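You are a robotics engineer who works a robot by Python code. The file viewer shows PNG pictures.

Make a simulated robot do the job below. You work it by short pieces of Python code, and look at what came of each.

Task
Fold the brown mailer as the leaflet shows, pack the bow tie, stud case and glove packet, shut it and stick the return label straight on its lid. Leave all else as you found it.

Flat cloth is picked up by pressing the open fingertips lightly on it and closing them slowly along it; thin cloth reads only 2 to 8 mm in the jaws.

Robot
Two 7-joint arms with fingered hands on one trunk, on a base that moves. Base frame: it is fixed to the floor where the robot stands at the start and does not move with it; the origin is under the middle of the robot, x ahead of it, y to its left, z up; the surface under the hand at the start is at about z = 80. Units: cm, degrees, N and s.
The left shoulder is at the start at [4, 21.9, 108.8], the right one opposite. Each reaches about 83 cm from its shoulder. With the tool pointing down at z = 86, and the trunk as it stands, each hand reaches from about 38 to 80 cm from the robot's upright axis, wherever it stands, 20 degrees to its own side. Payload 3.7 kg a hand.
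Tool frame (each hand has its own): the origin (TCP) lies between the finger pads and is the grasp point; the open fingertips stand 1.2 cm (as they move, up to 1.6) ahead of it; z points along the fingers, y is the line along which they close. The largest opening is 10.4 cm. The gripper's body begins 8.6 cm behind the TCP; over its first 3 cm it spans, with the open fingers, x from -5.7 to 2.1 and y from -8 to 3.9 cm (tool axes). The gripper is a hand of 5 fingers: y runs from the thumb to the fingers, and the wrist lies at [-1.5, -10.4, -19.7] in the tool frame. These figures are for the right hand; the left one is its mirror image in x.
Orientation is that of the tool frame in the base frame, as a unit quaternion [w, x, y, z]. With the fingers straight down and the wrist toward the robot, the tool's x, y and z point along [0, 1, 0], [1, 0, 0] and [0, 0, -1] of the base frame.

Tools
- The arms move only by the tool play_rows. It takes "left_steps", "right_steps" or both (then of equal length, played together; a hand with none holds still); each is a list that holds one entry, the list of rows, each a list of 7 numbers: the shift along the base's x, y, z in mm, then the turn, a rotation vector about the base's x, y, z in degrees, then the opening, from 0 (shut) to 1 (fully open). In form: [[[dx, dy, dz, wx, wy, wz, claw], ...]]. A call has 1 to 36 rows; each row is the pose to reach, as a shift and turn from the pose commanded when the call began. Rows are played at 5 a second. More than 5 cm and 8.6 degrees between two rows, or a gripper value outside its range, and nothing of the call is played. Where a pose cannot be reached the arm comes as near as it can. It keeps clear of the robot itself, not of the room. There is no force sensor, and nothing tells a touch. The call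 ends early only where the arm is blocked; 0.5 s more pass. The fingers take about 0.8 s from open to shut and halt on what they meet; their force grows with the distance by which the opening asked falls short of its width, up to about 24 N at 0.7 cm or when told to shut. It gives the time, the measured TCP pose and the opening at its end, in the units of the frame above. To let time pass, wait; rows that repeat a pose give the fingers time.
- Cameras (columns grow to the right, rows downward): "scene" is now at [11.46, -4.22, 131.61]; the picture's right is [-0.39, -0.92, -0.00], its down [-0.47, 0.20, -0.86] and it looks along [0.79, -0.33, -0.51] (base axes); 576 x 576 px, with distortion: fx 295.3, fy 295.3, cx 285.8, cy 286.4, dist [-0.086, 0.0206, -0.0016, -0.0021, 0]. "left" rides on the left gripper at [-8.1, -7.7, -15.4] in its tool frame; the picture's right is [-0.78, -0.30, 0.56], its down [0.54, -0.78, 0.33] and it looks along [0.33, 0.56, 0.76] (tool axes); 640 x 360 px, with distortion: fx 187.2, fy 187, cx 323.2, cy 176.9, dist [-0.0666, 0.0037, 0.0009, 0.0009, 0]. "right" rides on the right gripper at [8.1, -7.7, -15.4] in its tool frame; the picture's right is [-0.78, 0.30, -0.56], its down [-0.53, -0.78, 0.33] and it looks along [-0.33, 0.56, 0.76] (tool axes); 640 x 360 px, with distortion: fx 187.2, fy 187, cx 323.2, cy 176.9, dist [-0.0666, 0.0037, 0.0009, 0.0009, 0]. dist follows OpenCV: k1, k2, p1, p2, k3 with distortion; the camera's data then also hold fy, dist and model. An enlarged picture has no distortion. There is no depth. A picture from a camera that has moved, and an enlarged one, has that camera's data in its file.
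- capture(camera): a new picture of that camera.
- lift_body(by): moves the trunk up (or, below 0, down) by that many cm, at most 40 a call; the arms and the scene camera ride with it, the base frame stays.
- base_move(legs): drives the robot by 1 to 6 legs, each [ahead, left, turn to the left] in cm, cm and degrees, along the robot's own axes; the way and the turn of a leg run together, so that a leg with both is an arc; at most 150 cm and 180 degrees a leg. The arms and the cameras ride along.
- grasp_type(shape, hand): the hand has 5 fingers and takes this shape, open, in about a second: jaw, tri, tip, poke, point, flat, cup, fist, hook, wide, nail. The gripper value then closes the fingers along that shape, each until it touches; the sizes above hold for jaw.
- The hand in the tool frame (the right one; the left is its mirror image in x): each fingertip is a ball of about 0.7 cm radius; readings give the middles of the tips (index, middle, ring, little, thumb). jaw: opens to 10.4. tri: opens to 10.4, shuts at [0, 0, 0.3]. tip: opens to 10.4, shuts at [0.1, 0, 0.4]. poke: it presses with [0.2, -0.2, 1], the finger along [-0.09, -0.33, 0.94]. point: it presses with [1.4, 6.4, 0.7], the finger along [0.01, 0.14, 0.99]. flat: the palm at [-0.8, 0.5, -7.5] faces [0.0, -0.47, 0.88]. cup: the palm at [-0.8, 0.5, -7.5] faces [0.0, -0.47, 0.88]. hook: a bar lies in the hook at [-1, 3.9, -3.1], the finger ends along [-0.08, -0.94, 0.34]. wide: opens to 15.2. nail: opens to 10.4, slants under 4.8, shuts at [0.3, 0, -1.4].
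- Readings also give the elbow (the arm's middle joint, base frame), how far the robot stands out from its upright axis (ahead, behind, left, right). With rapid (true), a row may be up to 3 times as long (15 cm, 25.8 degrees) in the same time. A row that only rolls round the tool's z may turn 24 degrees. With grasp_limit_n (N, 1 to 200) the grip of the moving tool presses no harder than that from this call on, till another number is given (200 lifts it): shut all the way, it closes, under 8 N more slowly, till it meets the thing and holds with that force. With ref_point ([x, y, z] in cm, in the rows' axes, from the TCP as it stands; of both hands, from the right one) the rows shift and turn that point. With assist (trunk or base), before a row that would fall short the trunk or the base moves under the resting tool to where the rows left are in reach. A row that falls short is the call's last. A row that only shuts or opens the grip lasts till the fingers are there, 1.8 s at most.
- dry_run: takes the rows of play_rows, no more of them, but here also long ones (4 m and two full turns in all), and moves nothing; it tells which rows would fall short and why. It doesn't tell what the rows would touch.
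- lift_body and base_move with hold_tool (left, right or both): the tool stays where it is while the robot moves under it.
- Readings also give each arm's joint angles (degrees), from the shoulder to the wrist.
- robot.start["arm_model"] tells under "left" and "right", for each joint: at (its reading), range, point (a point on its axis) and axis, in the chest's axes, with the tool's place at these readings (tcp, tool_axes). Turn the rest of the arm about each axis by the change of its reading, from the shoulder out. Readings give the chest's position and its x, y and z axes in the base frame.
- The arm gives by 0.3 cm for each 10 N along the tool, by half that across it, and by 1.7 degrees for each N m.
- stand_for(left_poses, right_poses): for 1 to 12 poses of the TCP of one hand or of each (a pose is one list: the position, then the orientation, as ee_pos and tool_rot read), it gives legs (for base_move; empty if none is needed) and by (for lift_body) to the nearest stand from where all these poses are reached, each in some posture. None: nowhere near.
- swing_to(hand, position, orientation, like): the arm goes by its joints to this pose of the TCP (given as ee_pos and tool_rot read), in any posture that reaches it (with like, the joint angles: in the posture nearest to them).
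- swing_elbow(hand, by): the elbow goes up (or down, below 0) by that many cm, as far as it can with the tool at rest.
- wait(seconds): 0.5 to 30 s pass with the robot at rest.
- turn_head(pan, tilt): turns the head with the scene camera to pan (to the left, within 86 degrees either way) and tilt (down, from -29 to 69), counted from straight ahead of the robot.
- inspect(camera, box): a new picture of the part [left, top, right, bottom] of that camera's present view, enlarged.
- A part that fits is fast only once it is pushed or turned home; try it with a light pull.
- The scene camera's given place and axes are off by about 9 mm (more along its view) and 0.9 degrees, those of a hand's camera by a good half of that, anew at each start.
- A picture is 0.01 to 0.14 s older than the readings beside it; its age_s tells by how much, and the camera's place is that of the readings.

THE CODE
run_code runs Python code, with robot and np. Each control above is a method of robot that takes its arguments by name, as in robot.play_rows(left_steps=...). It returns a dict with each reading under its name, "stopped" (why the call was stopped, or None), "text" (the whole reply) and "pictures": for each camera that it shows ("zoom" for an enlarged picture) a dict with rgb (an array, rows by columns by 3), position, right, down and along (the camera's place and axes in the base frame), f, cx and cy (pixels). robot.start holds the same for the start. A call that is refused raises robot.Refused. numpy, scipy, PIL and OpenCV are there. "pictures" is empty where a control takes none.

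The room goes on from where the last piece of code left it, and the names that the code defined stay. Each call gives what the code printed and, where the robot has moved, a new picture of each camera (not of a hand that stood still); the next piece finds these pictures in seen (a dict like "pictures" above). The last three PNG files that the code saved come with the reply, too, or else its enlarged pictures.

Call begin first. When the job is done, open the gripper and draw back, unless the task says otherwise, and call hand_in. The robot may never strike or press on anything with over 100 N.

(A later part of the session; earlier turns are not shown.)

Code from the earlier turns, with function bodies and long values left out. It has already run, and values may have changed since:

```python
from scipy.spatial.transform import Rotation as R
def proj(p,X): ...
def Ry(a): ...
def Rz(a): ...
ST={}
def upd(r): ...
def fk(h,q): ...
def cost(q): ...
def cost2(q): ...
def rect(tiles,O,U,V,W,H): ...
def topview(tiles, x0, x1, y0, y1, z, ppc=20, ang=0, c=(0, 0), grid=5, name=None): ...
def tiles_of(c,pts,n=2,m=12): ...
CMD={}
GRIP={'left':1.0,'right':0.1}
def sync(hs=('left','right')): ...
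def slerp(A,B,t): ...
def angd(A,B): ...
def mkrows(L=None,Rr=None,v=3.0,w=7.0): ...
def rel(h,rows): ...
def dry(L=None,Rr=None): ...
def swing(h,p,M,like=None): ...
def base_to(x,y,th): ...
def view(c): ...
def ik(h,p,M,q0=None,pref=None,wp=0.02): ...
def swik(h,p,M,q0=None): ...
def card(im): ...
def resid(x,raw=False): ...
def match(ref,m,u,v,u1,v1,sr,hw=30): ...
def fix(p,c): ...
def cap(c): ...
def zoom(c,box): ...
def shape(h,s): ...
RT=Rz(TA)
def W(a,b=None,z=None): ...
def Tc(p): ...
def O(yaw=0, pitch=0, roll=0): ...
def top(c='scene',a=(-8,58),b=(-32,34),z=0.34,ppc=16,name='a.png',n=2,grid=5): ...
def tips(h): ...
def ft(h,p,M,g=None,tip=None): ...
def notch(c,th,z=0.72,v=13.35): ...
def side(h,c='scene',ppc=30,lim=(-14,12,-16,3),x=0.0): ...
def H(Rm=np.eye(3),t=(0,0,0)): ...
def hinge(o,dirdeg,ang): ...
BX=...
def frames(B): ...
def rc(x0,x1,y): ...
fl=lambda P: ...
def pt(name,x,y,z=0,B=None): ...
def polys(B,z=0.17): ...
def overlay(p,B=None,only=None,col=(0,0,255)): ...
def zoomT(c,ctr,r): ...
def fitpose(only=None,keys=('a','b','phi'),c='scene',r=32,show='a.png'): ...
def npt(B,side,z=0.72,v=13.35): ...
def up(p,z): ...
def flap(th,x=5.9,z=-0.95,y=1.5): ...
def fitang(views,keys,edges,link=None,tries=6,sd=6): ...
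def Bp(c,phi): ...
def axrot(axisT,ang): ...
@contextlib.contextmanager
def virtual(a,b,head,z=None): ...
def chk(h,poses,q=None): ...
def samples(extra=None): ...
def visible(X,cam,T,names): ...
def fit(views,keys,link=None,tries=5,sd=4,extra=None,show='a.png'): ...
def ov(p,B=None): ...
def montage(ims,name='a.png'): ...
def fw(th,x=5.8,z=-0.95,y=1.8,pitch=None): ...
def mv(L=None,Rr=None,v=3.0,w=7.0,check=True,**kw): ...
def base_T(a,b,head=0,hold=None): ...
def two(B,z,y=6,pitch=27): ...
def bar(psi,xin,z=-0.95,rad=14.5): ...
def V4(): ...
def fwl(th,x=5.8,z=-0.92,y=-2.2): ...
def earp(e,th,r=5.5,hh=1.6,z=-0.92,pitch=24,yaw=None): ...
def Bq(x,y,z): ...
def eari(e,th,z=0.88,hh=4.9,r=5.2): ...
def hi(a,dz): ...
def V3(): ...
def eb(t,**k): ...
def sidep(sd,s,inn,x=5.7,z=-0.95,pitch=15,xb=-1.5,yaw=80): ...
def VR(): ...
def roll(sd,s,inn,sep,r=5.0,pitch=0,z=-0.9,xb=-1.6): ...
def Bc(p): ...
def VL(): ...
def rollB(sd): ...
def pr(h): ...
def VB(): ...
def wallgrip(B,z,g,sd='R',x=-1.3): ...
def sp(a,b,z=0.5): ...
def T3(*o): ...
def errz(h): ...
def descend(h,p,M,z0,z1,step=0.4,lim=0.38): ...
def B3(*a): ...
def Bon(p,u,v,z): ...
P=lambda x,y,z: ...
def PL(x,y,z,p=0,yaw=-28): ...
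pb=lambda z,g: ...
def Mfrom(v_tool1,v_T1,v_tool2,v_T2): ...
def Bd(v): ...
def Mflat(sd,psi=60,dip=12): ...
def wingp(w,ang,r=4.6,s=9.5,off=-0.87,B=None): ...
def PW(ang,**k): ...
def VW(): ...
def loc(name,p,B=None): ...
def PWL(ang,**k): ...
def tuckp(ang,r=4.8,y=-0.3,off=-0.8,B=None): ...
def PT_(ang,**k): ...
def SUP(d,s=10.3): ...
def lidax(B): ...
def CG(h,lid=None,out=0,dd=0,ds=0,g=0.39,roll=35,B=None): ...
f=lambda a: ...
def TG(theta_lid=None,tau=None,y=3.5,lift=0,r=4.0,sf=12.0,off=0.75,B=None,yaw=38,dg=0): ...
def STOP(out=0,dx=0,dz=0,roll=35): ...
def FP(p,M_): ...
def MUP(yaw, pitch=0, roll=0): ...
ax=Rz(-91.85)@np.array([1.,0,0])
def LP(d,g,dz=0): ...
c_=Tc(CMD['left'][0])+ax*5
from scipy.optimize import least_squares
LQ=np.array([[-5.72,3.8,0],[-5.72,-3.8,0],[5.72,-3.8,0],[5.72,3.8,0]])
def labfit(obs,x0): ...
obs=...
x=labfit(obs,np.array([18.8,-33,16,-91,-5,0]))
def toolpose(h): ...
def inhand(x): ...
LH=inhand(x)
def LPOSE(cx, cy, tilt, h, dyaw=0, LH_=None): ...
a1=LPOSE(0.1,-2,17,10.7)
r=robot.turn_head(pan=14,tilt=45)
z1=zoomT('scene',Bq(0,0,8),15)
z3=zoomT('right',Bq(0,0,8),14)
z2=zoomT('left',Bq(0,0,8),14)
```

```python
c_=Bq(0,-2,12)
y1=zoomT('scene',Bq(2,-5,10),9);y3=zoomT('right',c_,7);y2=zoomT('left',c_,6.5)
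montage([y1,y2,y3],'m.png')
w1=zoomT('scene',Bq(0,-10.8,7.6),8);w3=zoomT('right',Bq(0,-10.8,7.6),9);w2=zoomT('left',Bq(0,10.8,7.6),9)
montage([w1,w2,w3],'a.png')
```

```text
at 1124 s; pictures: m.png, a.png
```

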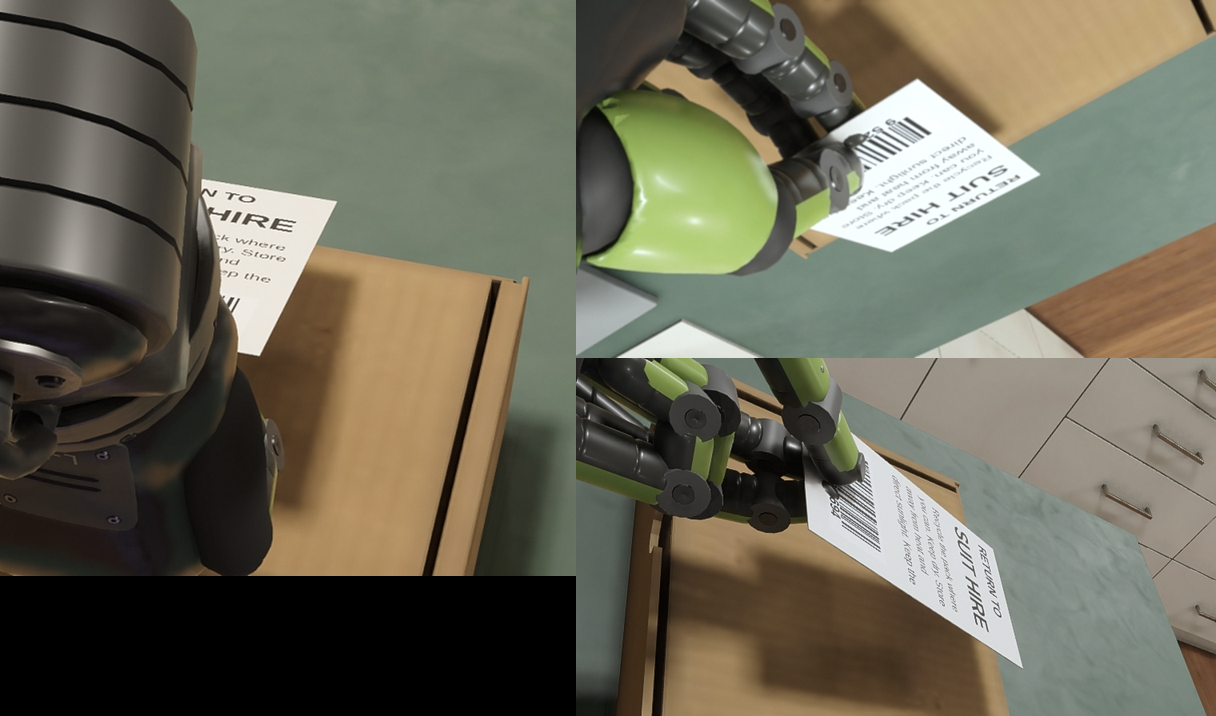

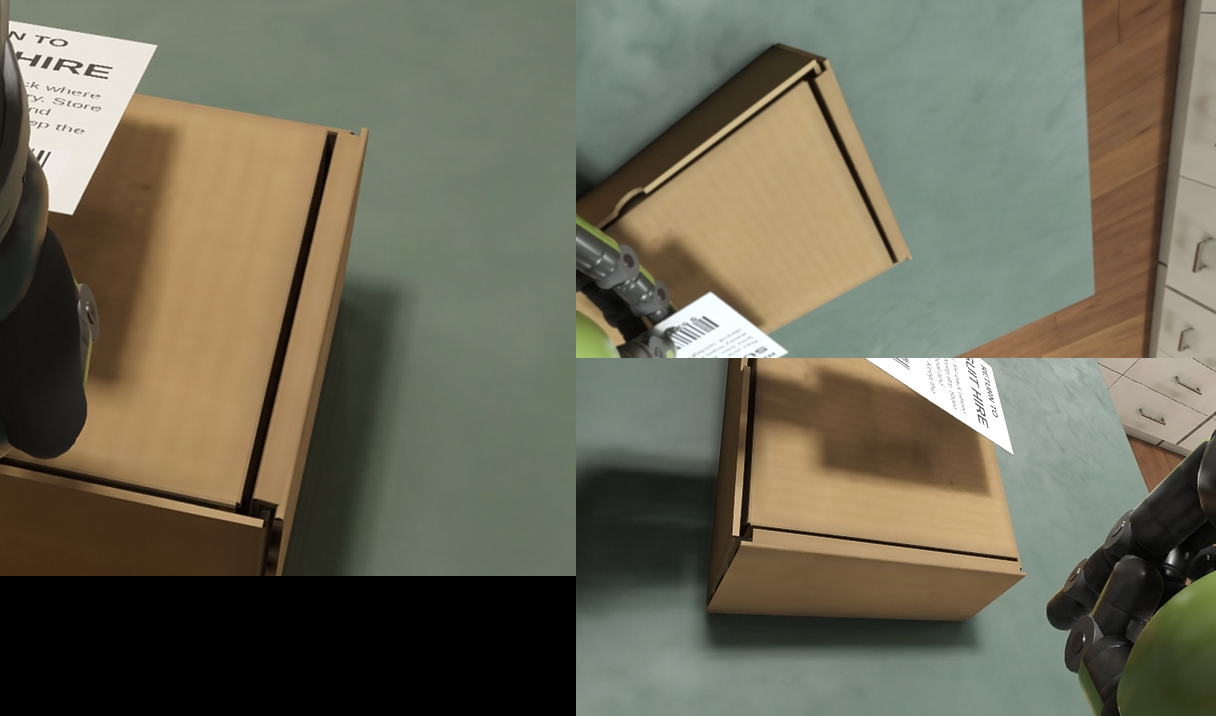

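```python
obs=[(y2,0,918-576,79),(y1,1,259,356),(y3,1,807-576,529-358),(y1,2,336,201),(y3,2,1023-576,668-358),(y2,2,891-576,252),(y3,3,993-576,545-358),(y2,3,1040-576,174)]
x=labfit(obs,np.array([18.8,0,12,-1,17,0]))
LH2=inhand(x);print(LH2[0].round(2),LH2[1].round(3))
print('FR',T3((w1,240,503),(w3,749-576,523-358)),'BR',T3((w1,328,131),(w3,1018-576,559-358)))
print('FL',T3((w2,806-576,81),(z1,39,363)))
LIDQ=np.array([[-1,1,0],[-1,-1,0],[1,-1,0],[1,1,0]],float)
ob=[(w2,0,806-576,81),(z1,0,39,363),(w1,1,240,503),(w3,1,749-576,523-358),(w1,2,328,131),(w3,2,1018-576,559-358),(w2,3,891-576,264)]
def lidfit(ob,x0=[18.8,2,7.6,-1,0,7.35,10.65]):
    def res(x):
        Rm=Rz(x[3])@Ry(x[4]);o=[]
        for p,i,u,v in ob: o+=list(np.array(proj(p,W(x[:3]+Rm@(LIDQ[i]*[x[5],x[6],0])))).ravel()[:2]-[u,v])
        return o
    s=least_squares(res,x0);print('lid',s.x.round(2),np.round(s.fun,1));return s.x
xl=lidfit(ob)
```

```text
lab [18.94  0.18 12.44 -0.73 16.74 -0.14] res [-0.4  0.9  0.2  1.  -0.3 -0.9  0.8 -0.8 -0.7 -1.5  2.  -1.1 -0.5  2.5  0.2  0.6]
[ 0.07 -0.55  4.99] [[ 0.01 -1.   -0.02]
 [-0.09  0.02 -0.99]
 [ 0.99  0.02 -0.09]]
FR (array([11.01, -8.75,  7.18]), [0.01, 0.01]) BR (array([26.08, -8.91,  7.01]), [0.01, 0.01])
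FL (array([11.04, 12.96,  7.45]), [0.09, 0.09])
lid [18.68  2.05  7.08 -0.57  1.24  7.6  10.87] [ 0.7 -0.9  3.  -0.1  0.4  0.2 -0.4 -1.1 -0.2  0.   0.1  0.7  1.5 -0.9]
at 1124 s; pictures: none, as the robot has not moved
```

```python
pL,ML_=CMD['left'][0].copy()+RT@np.array([0,-0.1,0]),CMD['left'][1].copy()
def LD(dz,g=0.0,dx=0): return (pL+RT@np.array([dx,0,-dz]),ML_,g)
mv(Rr=[ft('right',(23,-14,12.5),O(70,32),g=GRIP['right'])],v=2)
mv(L=[LD(2.8),None],v=0.5)
print([Bc(t).round(2).tolist() for t in tips('left')])
y3=zoomT('right',Bq(-1,-2,8.5),10);y1=zoomT('scene',Bq(2,-5,8),9);y2=zoomT('left',Bq(0,-2,9),8)
montage([y1,y2,y3],'m.png')
```

```text
r at [ 61.7  -18.69  92.61] err [ 0.09  0.22 -0.09] rot 0.5 gap 0.0 q [ 58  25 -48  77  97 -50 -45]
l at [54.68 -3.52 91.13] err [0.1  0.01 0.04] rot 0.2 gap 0.0 q [  83   40  -89  122 -127   87   82]
[[-4.29, -1.26, 10.5], [-4.24, -2.98, 10.51], [-10.42, -4.75, 13.9], [-10.7, -5.82, 14.27], [-4.0, -2.08, 11.53]]
at 1128 s; pictures: scene, right, left, m.png
```

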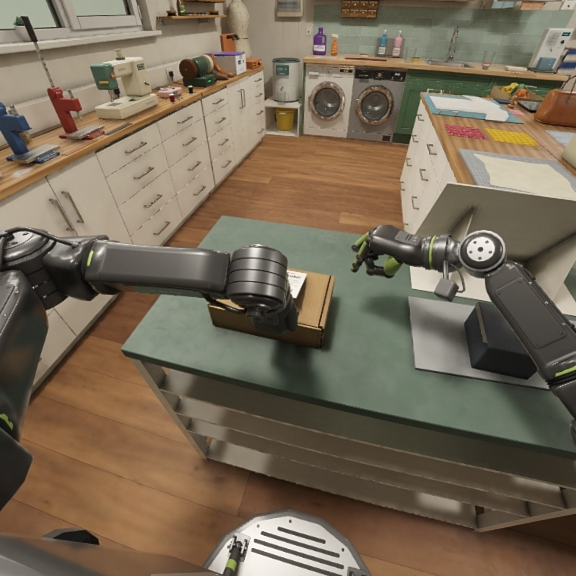

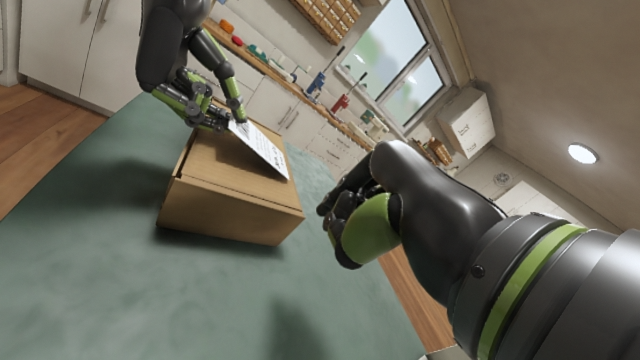

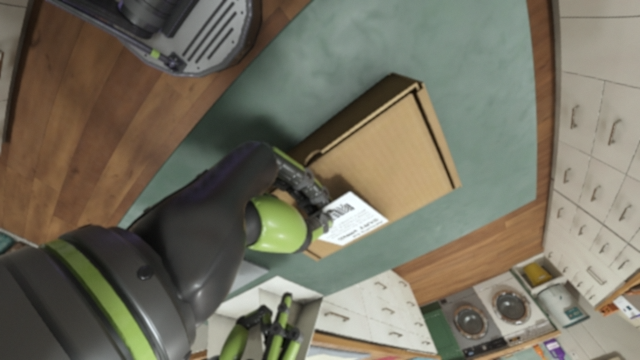

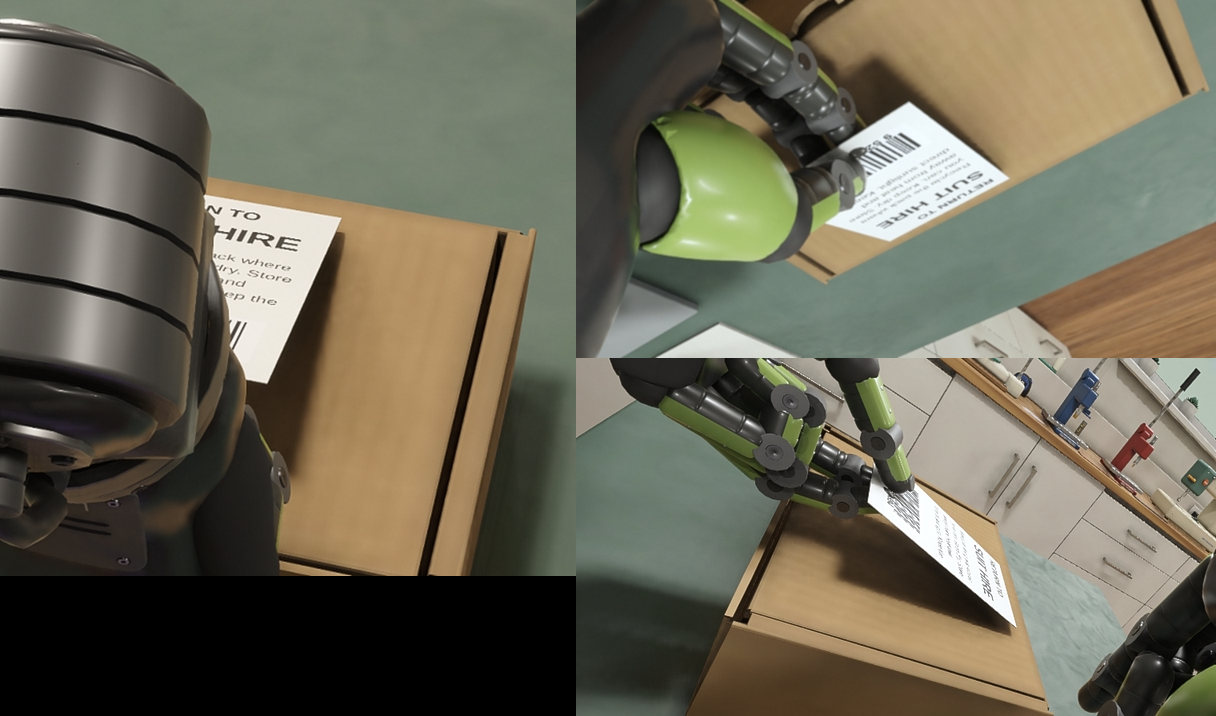

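```python
mv(L=[LD(3.65,dx=-0.1),None],v=0.25)
print([Bc(t).round(2).tolist() for t in tips('left')],ST['left_fingertips'])
y3=zoomT('right',Bq(-1,-2,8.5),10);y1=zoomT('scene',Bq(2,-5,8),9);y2=zoomT('left',Bq(0,-2,9),8)
montage([y1,y2,y3],'m.png')
```

```text
l at [54.57 -3.42 90.21] err [ 0.09  0.1  -0.03] rot 0.1 gap 0.0 q [  83   40  -91  122 -129   86   83]
[[-4.41, -1.17, 9.58], [-4.37, -2.89, 9.59], [-10.55, -4.66, 12.97], [-10.83, -5.74, 13.35], [-4.12, -2.0, 10.61]] [[-0.76, 0.54, 0.4], [0.96, 0.48, 0.41], [2.59, -0.37, -6.62], [3.65, -0.63, -7.04], [0.04, -0.54, 0.27]]
at 1129 s; pictures: scene, left, m.png
```

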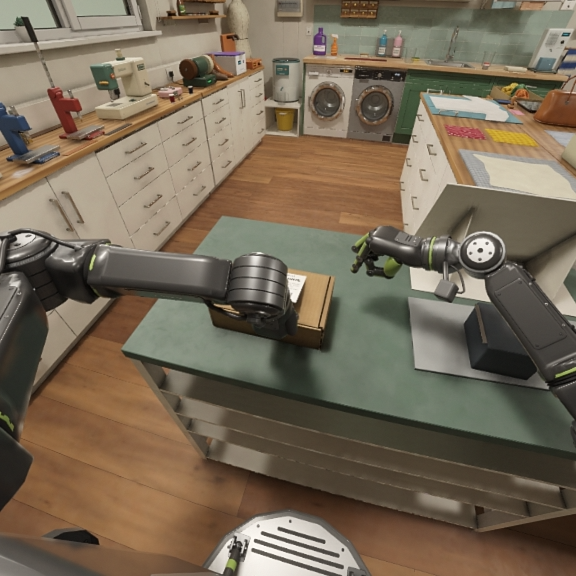

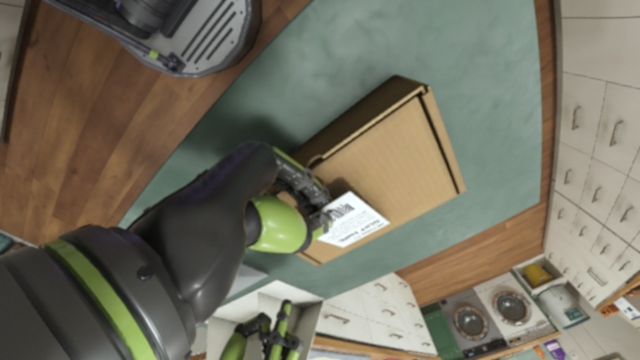

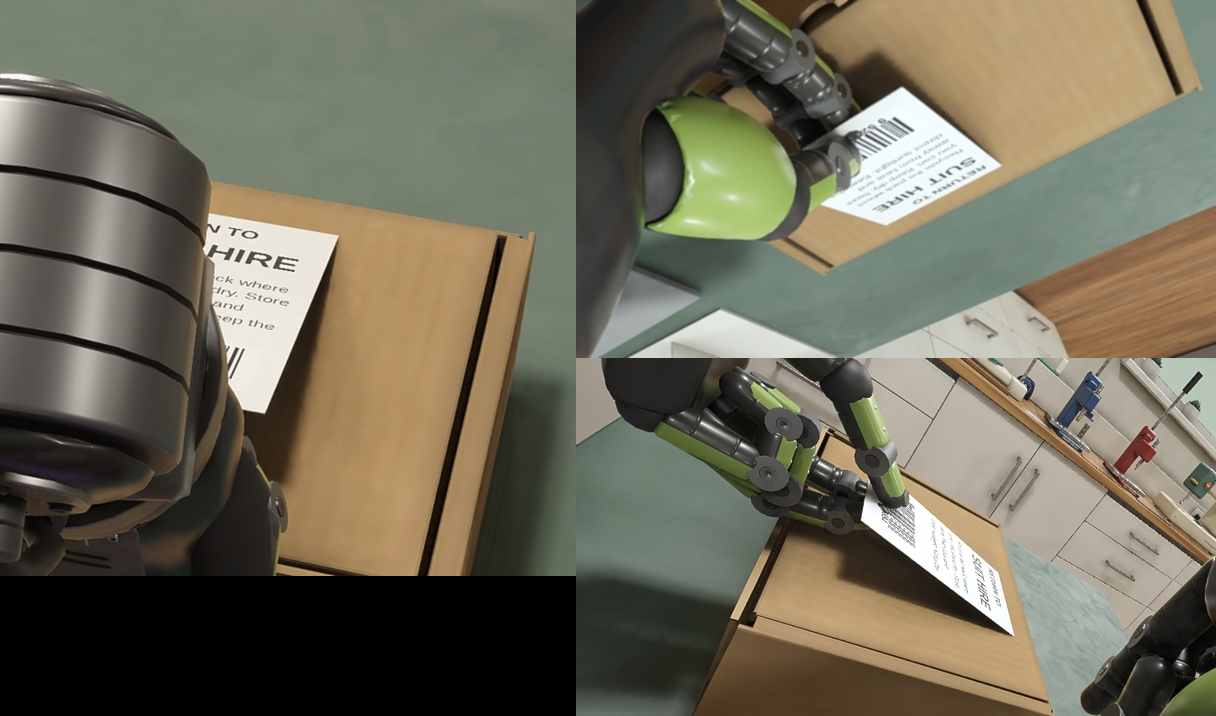

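```python
obs=[(y2,0,903-576,87),(y1,1,264,414),(y3,1,861-576,520-358),(y1,2,338,235),(y3,2,1014-576,636-358),(y2,2,886-576,225),(y3,3,992-576,560-358),(y2,3,1001-576,166)]
x=labfit(obs,np.array([18.8,0,9,-1,15,0]))
Rm=R.from_euler('ZYX',x[3:],degrees=True).as_matrix()
far=x[:3]+Rm@[5.72,0,0];print('far edge',far.round(2),'flat centre',(far-Rz(x[3])@[5.72,0,0]).round(2))
pin=x[:3]+Rm@[4.5,0,0];print(pin)
MPn=O(70,8)
tvr=np.array(ST['right_fingertips'][0]);print(tvr)
def PN(p): return ft('right',p,MPn,tip=tvr,g=GRIP['right'])
mv(Rr=[PN(pin+[0,-5,5]),PN(pin+[0,0,3]),PN(pin+[0,0,1.4])],v=1.5)
print(tips('right')[0].round(2),ST['right_fingertips'][0])
y3=zoomT('right',Bq(0,-2,8.5),10);y1=zoomT('scene',Bq(2,-5,8),9);y2=zoomT('left',Bq(2,-2,9),8)
montage([y1,y2,y3],'m.png')
```

```text
lab [18.79 -0.    8.96  0.2  15.05  0.39] res [-2.1  2.1  0.3 -0.4 -4.1 -1.7 -2.3 -1.4 -2.7 -1.9  1.8  0.1  3.3 10.2  1.7  0.3]
far edge [24.32  0.02  7.47] flat centre [18.6  -0.    7.47]
[23.14  0.01  7.79]
[0.24 0.09 0.24]
r at [63.8  -4.73 89.47] err [0.11 0.25 0.06] rot 0.5 gap 0.0 q [ 76  -2 -69  50  85 -55 -28]
[23.22  0.28  9.24] [0.24, 0.09, 0.24]
at 1132 s; pictures: scene, right, m.png
```

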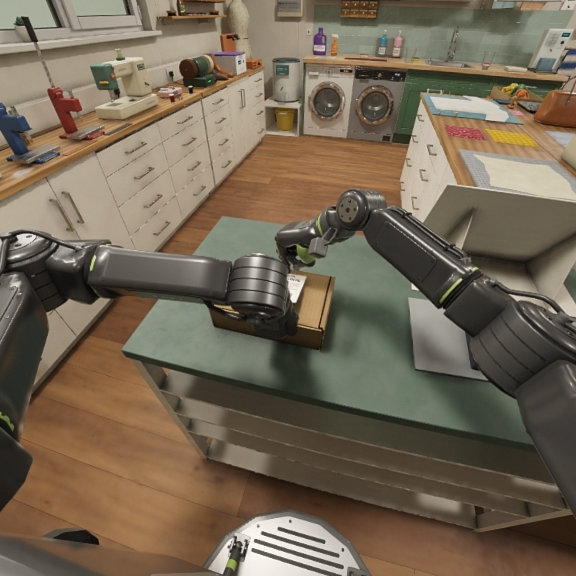

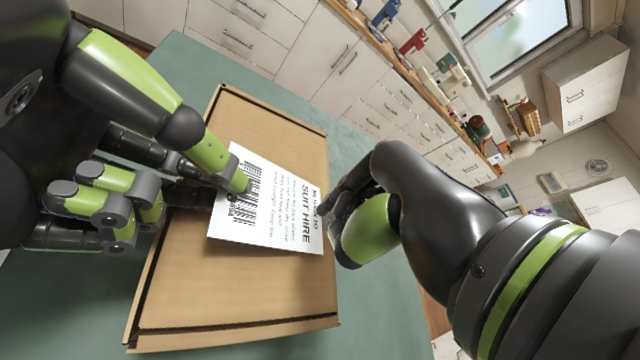

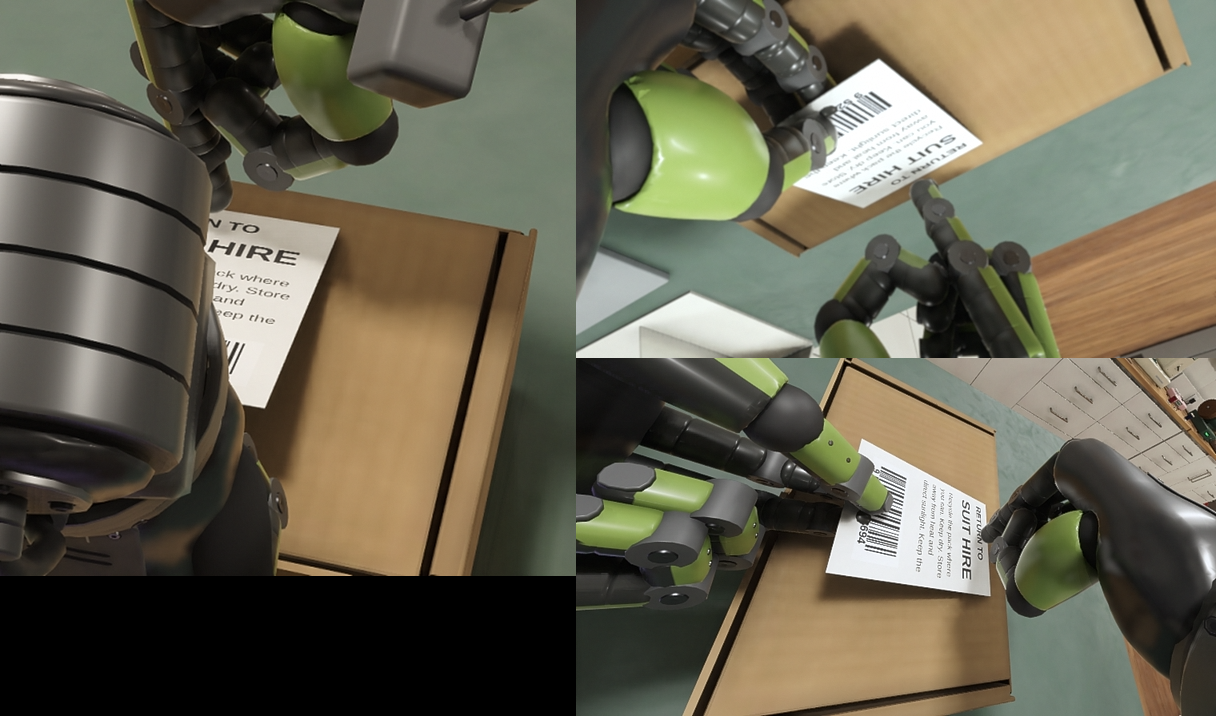

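```python
pn=pin+[-0.05,-0.2,0]
mv(Rr=[PN(pn+[0,0,0.58]),None],v=0.25)
print(tips('right')[0].round(2),ST['right_fingertips'][0])
ya=zoomT('right',Bq(0,-2,8.5),10)
mv(L=[LD(3.6,0.04,-0.1),LD(3.5,0.09,-0.1),None,None],Rr=[None,PN(pn+[0,0,0.5]),None,None],v=0.3)
print(ST['left_fingertips'],tips('right')[0].round(2))
yb=zoomT('right',Bq(0,-2,8.5),10)
montage([ya,yb],'m.png')
```

```text
r at [63.7  -4.84 88.74] err [0.09 0.34 0.15] rot 0.5 gap 0.0 q [ 76  -1 -69  50  84 -55 -28]
[23.13  0.16  8.51] [0.24, 0.09, 0.24]
l at [54.53 -3.45 90.44] err [0.05 0.07 0.05] rot 0.2 gap 0.82 q [  83   40  -91  122 -128   86   83]
r at [63.68 -4.84 88.72] err [0.07 0.34 0.21] rot 0.4 gap 0.0 q [ 76  -1 -69  50  84 -55 -28]
[[-0.91, 1.03, 0.4], [0.84, 1.05, 0.32], [2.59, -0.37, -6.62], [3.65, -0.63, -7.04], [-0.02, -1.12, 0.2]] [23.11  0.15  8.49]
at 1135 s; pictures: scene, right, left, m.png
```

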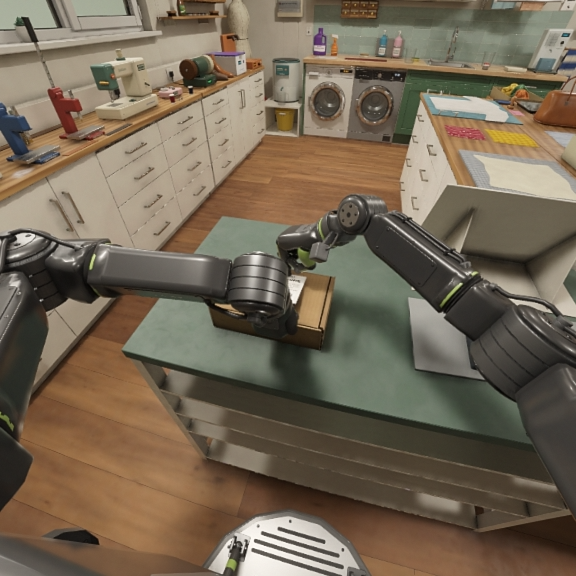

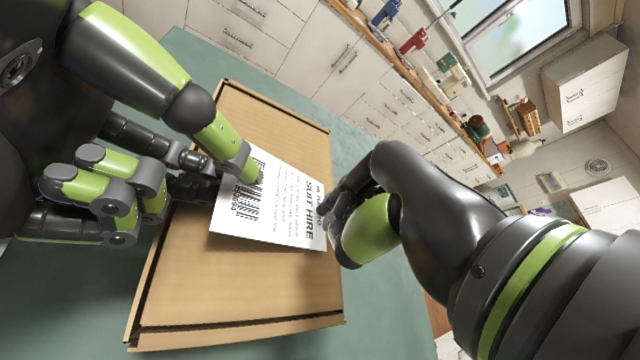

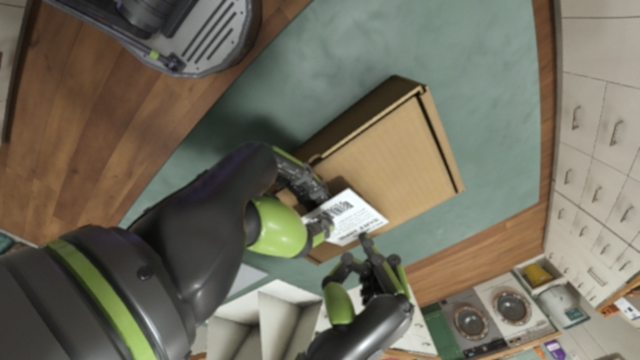

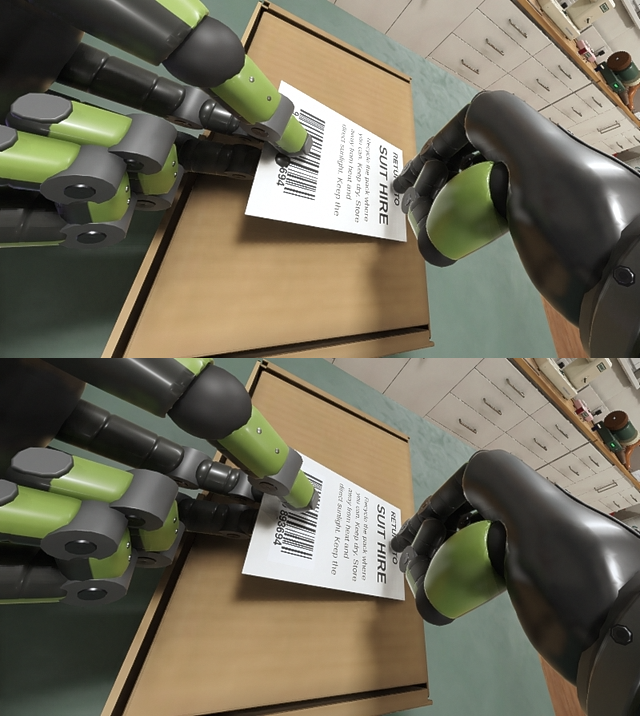

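```python
mv(Rr=[PN(pn+[0,0,0.3]),None],v=0.2)
print(tips('right')[0].round(2),ST['right_fingertips'][0])
mv(L=[LD(3.5,0.09,-0.6),LD(3.55,0.09,-1.1),LD(3.55,0.09,-1.7),LD(3.5,0.09,-2.4),LD(3.3,0.09,-3.4)],Rr=[None,PN(pn+[0,0,0.22]),PN(pn+[0,0,0.15]),PN(pn+[0,0,0.1]),None],v=0.3)
print(tips('right')[0].round(2),ST['right_fingertips'][0])
yb=zoomT('right',Bq(0,-2,8.5),10);y1=zoomT('scene',Bq(2,-5,8),9);y2=zoomT('left',Bq(0,-2,8),9)
montage([y1,y2,yb],'m.png')
```

```text
r at [63.72 -4.8  88.7 ] err [0.11 0.38 0.39] rot 0.6 gap 0.0 q [ 75  -1 -69  50  85 -55 -28]
[23.15  0.08  8.37] [0.2, -0.04, 0.33]
l at [51.18 -3.   90.53] err [-0.03  0.08 -0.06] rot 0.2 gap 0.7 q [  82   41  -90  129 -130   89   87]
r at [63.6  -4.91 88.24] err [-0.01  0.27  0.13] rot 0.3 gap 0.0 q [ 75  -1 -69  50  84 -55 -28]
[23.04 -0.05  7.91] [0.2, -0.04, 0.33]
at 1138 s; pictures: scene, right, left, m.png
```

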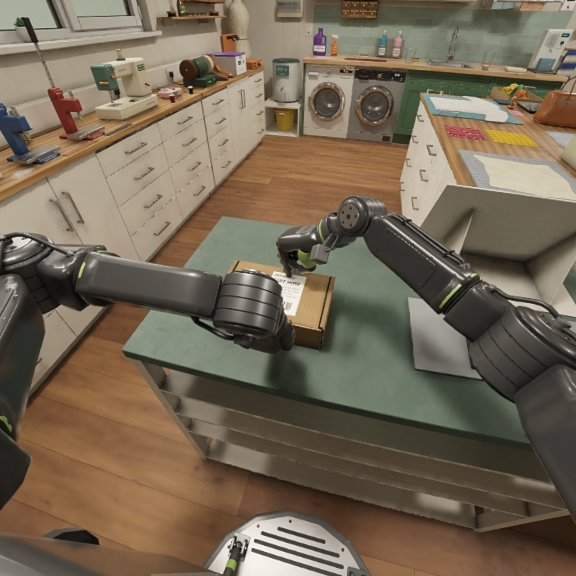

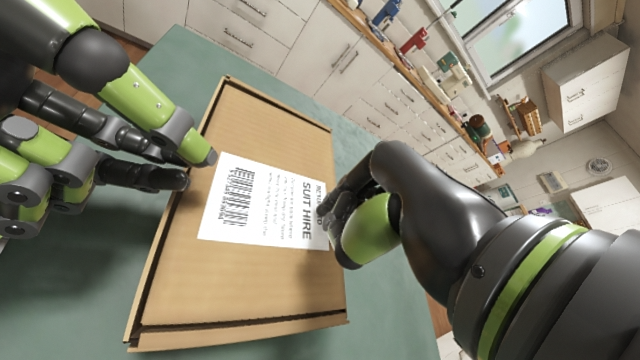

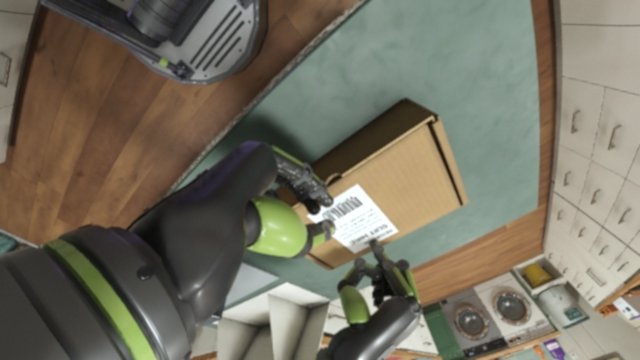

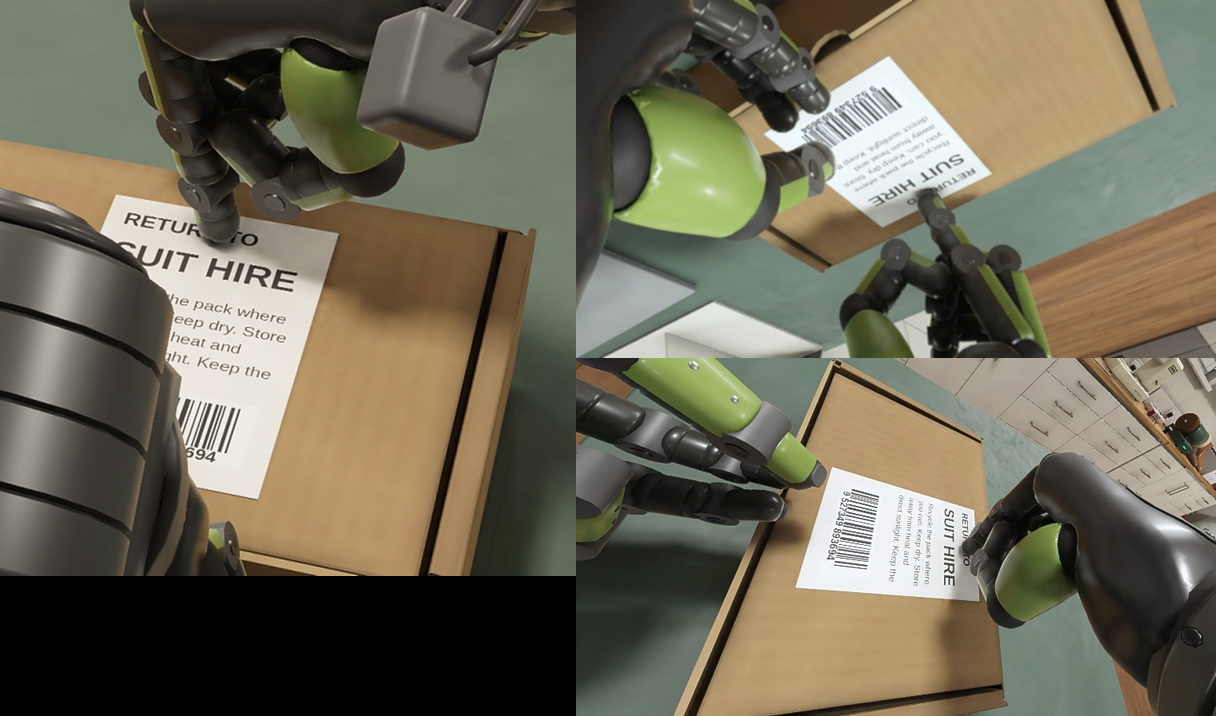

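```python
mv(L=[LD(1.5,0.2,-5),(W(7,10,22),MUP(-45,22),0.2),(W(8,16,24),MUP(-65,25),0.2)],v=1.5,w=6)
mv(Rr=[PN(pn+[0,0,3]),ft('right',(24,-12,17),O(70,8),g=GRIP['right'])],v=1.0)
y1=zoomT('scene',Bq(0,0,7),14);y3=zoomT('right',Bq(0,0,7.5),14);y2=zoomT('left',Bq(0,0,7.5),14)
montage([y1,y2,y3],'m.png')
top('scene',(8,30),(-13,17),7.4,32,'a.png')
```

```text
l at [ 50.75  13.16 104.01] err [0.08 0.05 0.01] rot 0.2 gap 1.82 q [ 91  80 -72 107 -68  85 -34]
r at [ 63.06 -16.83  97.36] err [0.15 0.15 0.09] rot 0.5 gap 0.0 q [ 81  16 -63  63  91 -67 -29]
at 1147 s; pictures: scene, right, left, m.png, a.png
```

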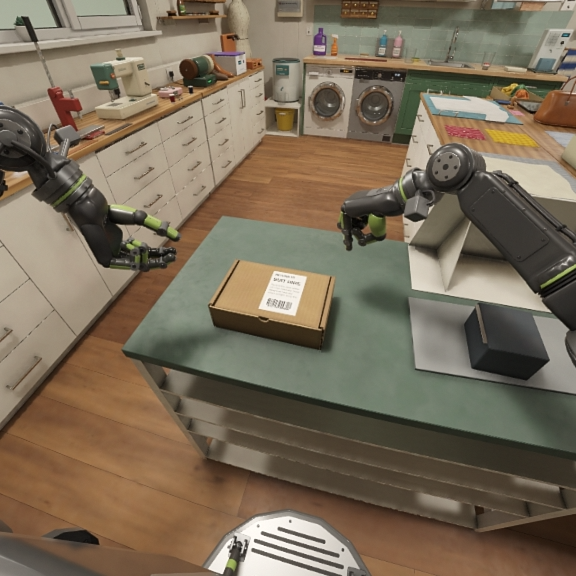

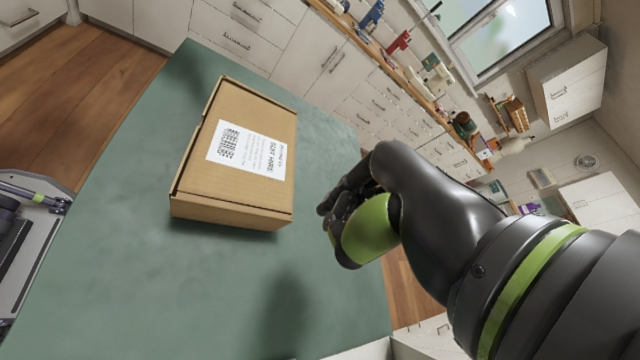

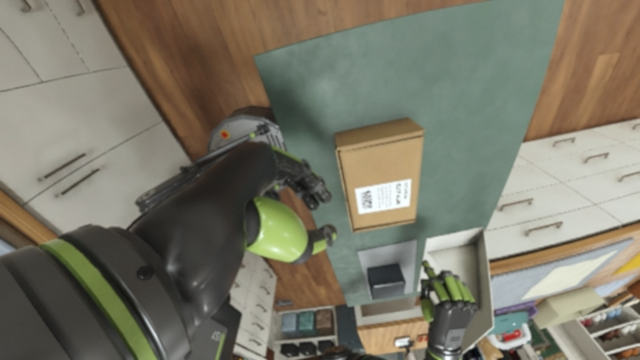

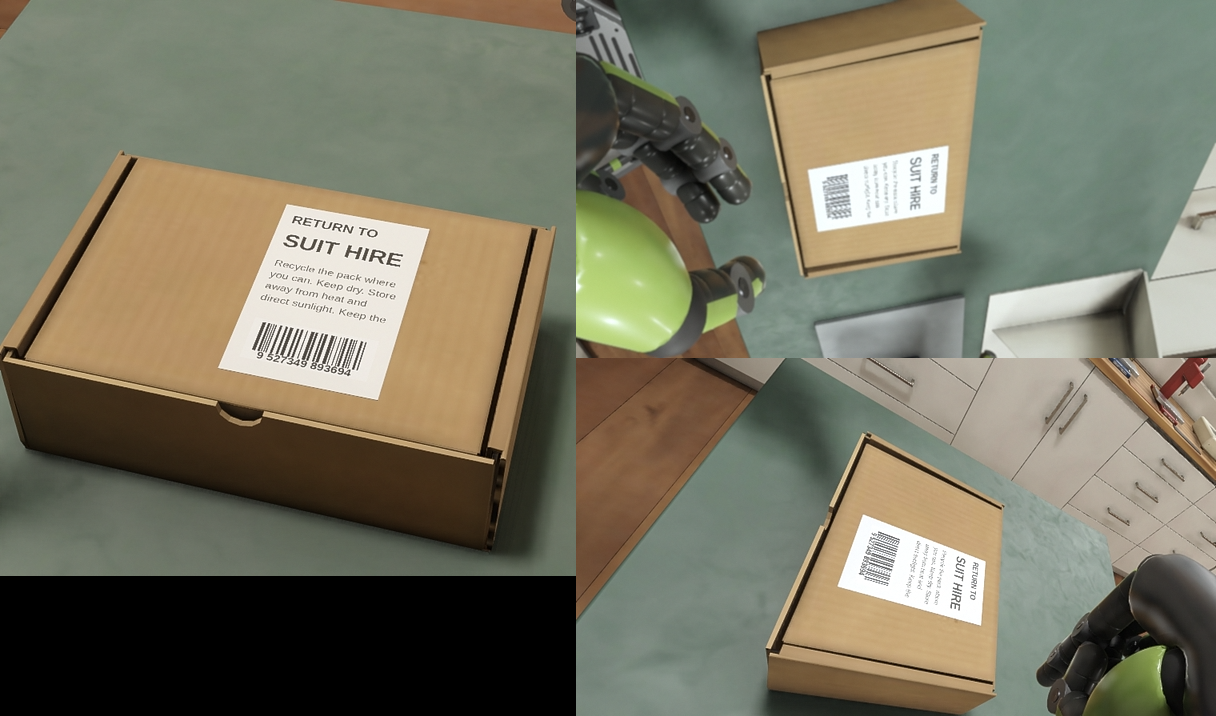

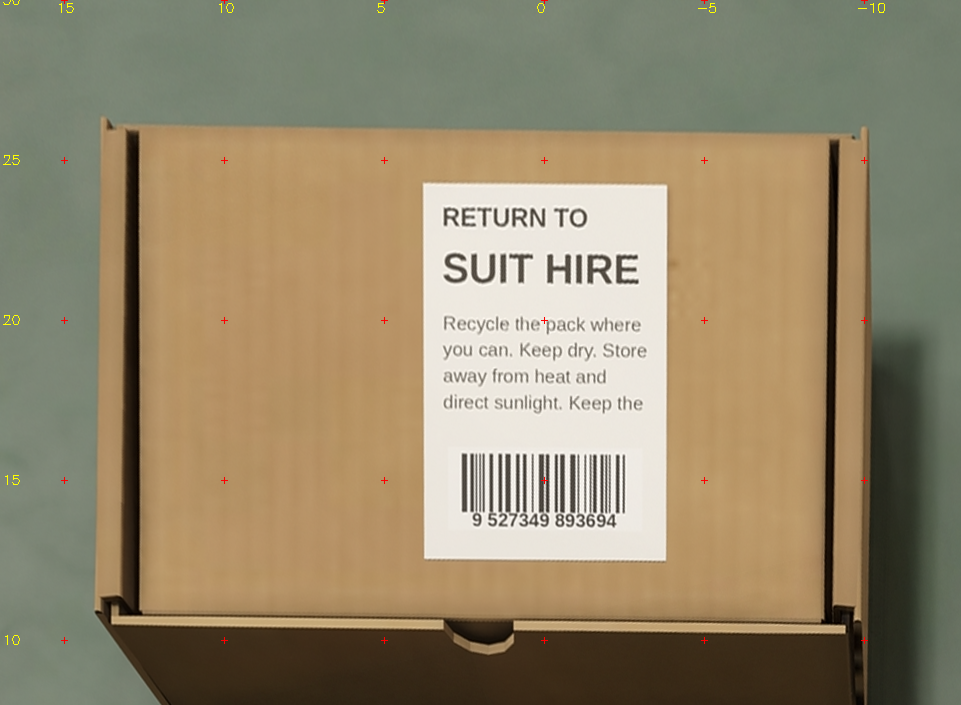

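```python
tvr=np.array(ST['right_fingertips'][0]);print(tvr)
MPn=O(65,8)
def press(a,b,zlo=7.0,lim=0.36,hold=1.0):
    mv(Rr=[PN((a,b,9.6)),PN((a,b,8.5)),None],v=1.2,quiet=True)
    e0=errz('right');z=8.5;log=[]
    while z>zlo+1e-6:
        z-=0.2 if z>8.0 else 0.15
        mv(Rr=[PN((a,b,z)),None],v=0.3,quiet=True)
        e=errz('right')-e0;log.append((round(z,2),round(float(tips('right')[0][2]),2),round(float(e),2)))
        if e>lim:break
    r=robot.wait(seconds=hold);upd(r)
    print((a,b),log,ST['right_fingertips'][0])
    mv(Rr=[PN((a,b,9.6))],v=0.6,quiet=True)
mv(Rr=[PN((20,-3,12))],v=2)
press(18.5,-0.1,lim=0.28,hold=1.5)
y1=zoomT('scene',Bq(0,0,7),14);y3=zoomT('right',Bq(0,0,7.5),14);y2=zoomT('left',Bq(0,0,7.5),14)
montage([y1,y2,y3],'m.png')
```

```text
[0.24 0.08 0.29]
r at [60.3  -7.44 92.35] err [0.15 0.12 0.07] rot 0.3 gap 0.0 q [ 77  10 -71  71  78 -56  -9]
(18.5, -0.1) [(8.3, 8.27, -0.1), (8.1, 8.21, 0.04), (7.9, 8.06, 0.09), (7.75, 8.04, 0.22), (7.6, 7.97, 0.22), (7.45, 7.96, 0.36)] [0.19, 0.03, 0.21]
at 1157 s; pictures: scene, right, m.png
```

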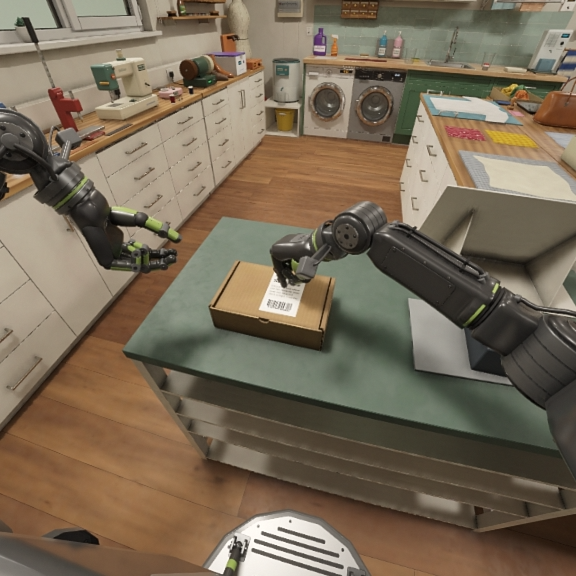

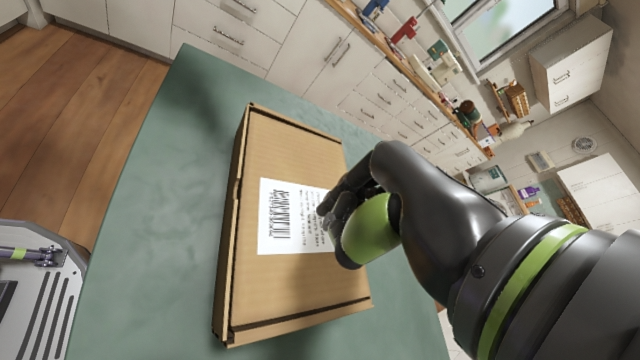

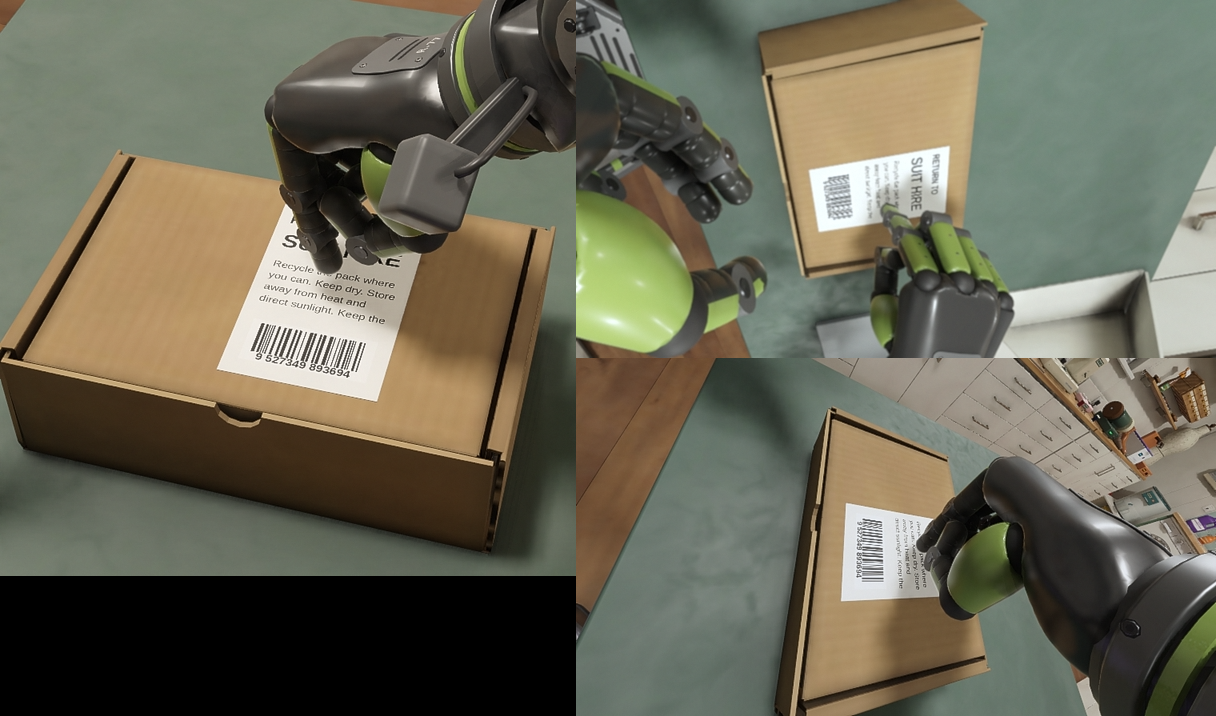

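```python
for a,b in [(22.7,2.2),(22.7,-2.3),(18.5,-2.3),(14.3,-2.3),(14.3,2.2),(18.5,2.2),(14.6,0.0),(22.5,0.0)]:
    press(a,b,zlo=7.15,lim=0.25,hold=0.8)
mv(Rr=[PN((20,-3,13)),ft('right',(20,-16,18),O(60,10),g=GRIP['right'])],v=2)
y1=zoomT('scene',Bq(0,0,6),15);y3=zoomT('right',Bq(0,0,6),14);y2=zoomT('left',Bq(0,0,7.5),14)
montage([y1,y2,y3],'m.png')
top('scene',(8,30),(-13,17),7.3,32,'a.png')
```

```text
(22.7, 2.2) [(8.3, 8.47, 0.13), (8.1, 8.15, 0.01), (7.9, 7.85, -0.01), (7.75, 8.03, 0.15), (7.6, 8.14, 0.46)] [0.21, 0.03, 0.26]
(22.7, -2.3) [(8.3, 8.31, -0.04), (8.1, 8.17, 0.02), (7.9, 8.08, 0.12), (7.75, 8.02, 0.26)] [0.19, -0.01, 0.31]
(18.5, -2.3) [(8.3, 8.46, 0.06), (8.1, 8.11, -0.09), (7.9, 8.04, 0.04), (7.75, 7.91, 0.09), (7.6, 7.94, 0.27)] [0.17, 0.01, 0.29]
(14.3, -2.3) [(8.3, 8.35, -0.05), (8.1, 8.13, -0.07), (7.9, 7.94, -0.06), (7.75, 7.67, -0.18), (7.6, 7.6, 0.01), (7.45, 7.76, 0.17), (7.3, 7.92, 0.51)] [0.15, 0.05, 0.38]
(14.3, 2.2) [(8.3, 8.21, -0.03), (8.1, 8.17, 0.13), (7.9, 7.83, -0.01), (7.75, 7.88, 0.19), (7.6, 7.84, 0.3)] [0.22, 0.08, 0.33]
(18.5, 2.2) [(8.3, 8.51, 0.16), (8.1, 8.13, -0.02), (7.9, 7.9, -0.05), (7.75, 7.88, 0.08), (7.6, 7.89, 0.22), (7.45, 7.83, 0.36)] [0.21, 0.19, 0.28]
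(14.6, 0.0) [(8.3, 8.33, -0.06), (8.1, 8.11, -0.08), (7.9, 8.09, 0.1), (7.75, 8.03, 0.19), (7.6, 7.75, 0.11), (7.45, 8.01, 0.33)] [0.42, -0.86, -0.06]
(22.5, 0.0) [(8.3, 8.34, 0.04), (8.1, 8.21, 0.11), (7.9, 8.04, 0.14), (7.75, 8.03, 0.28)] [0.22, 0.03, 0.25]
r at [ 58.43 -20.28  98.55] err [0.06 0.15 0.29] rot 0.3 gap 0.0 q [ 88  32 -79  87  92 -53  -7]
at 1214 s; pictures: scene, right, m.png, a.png
```

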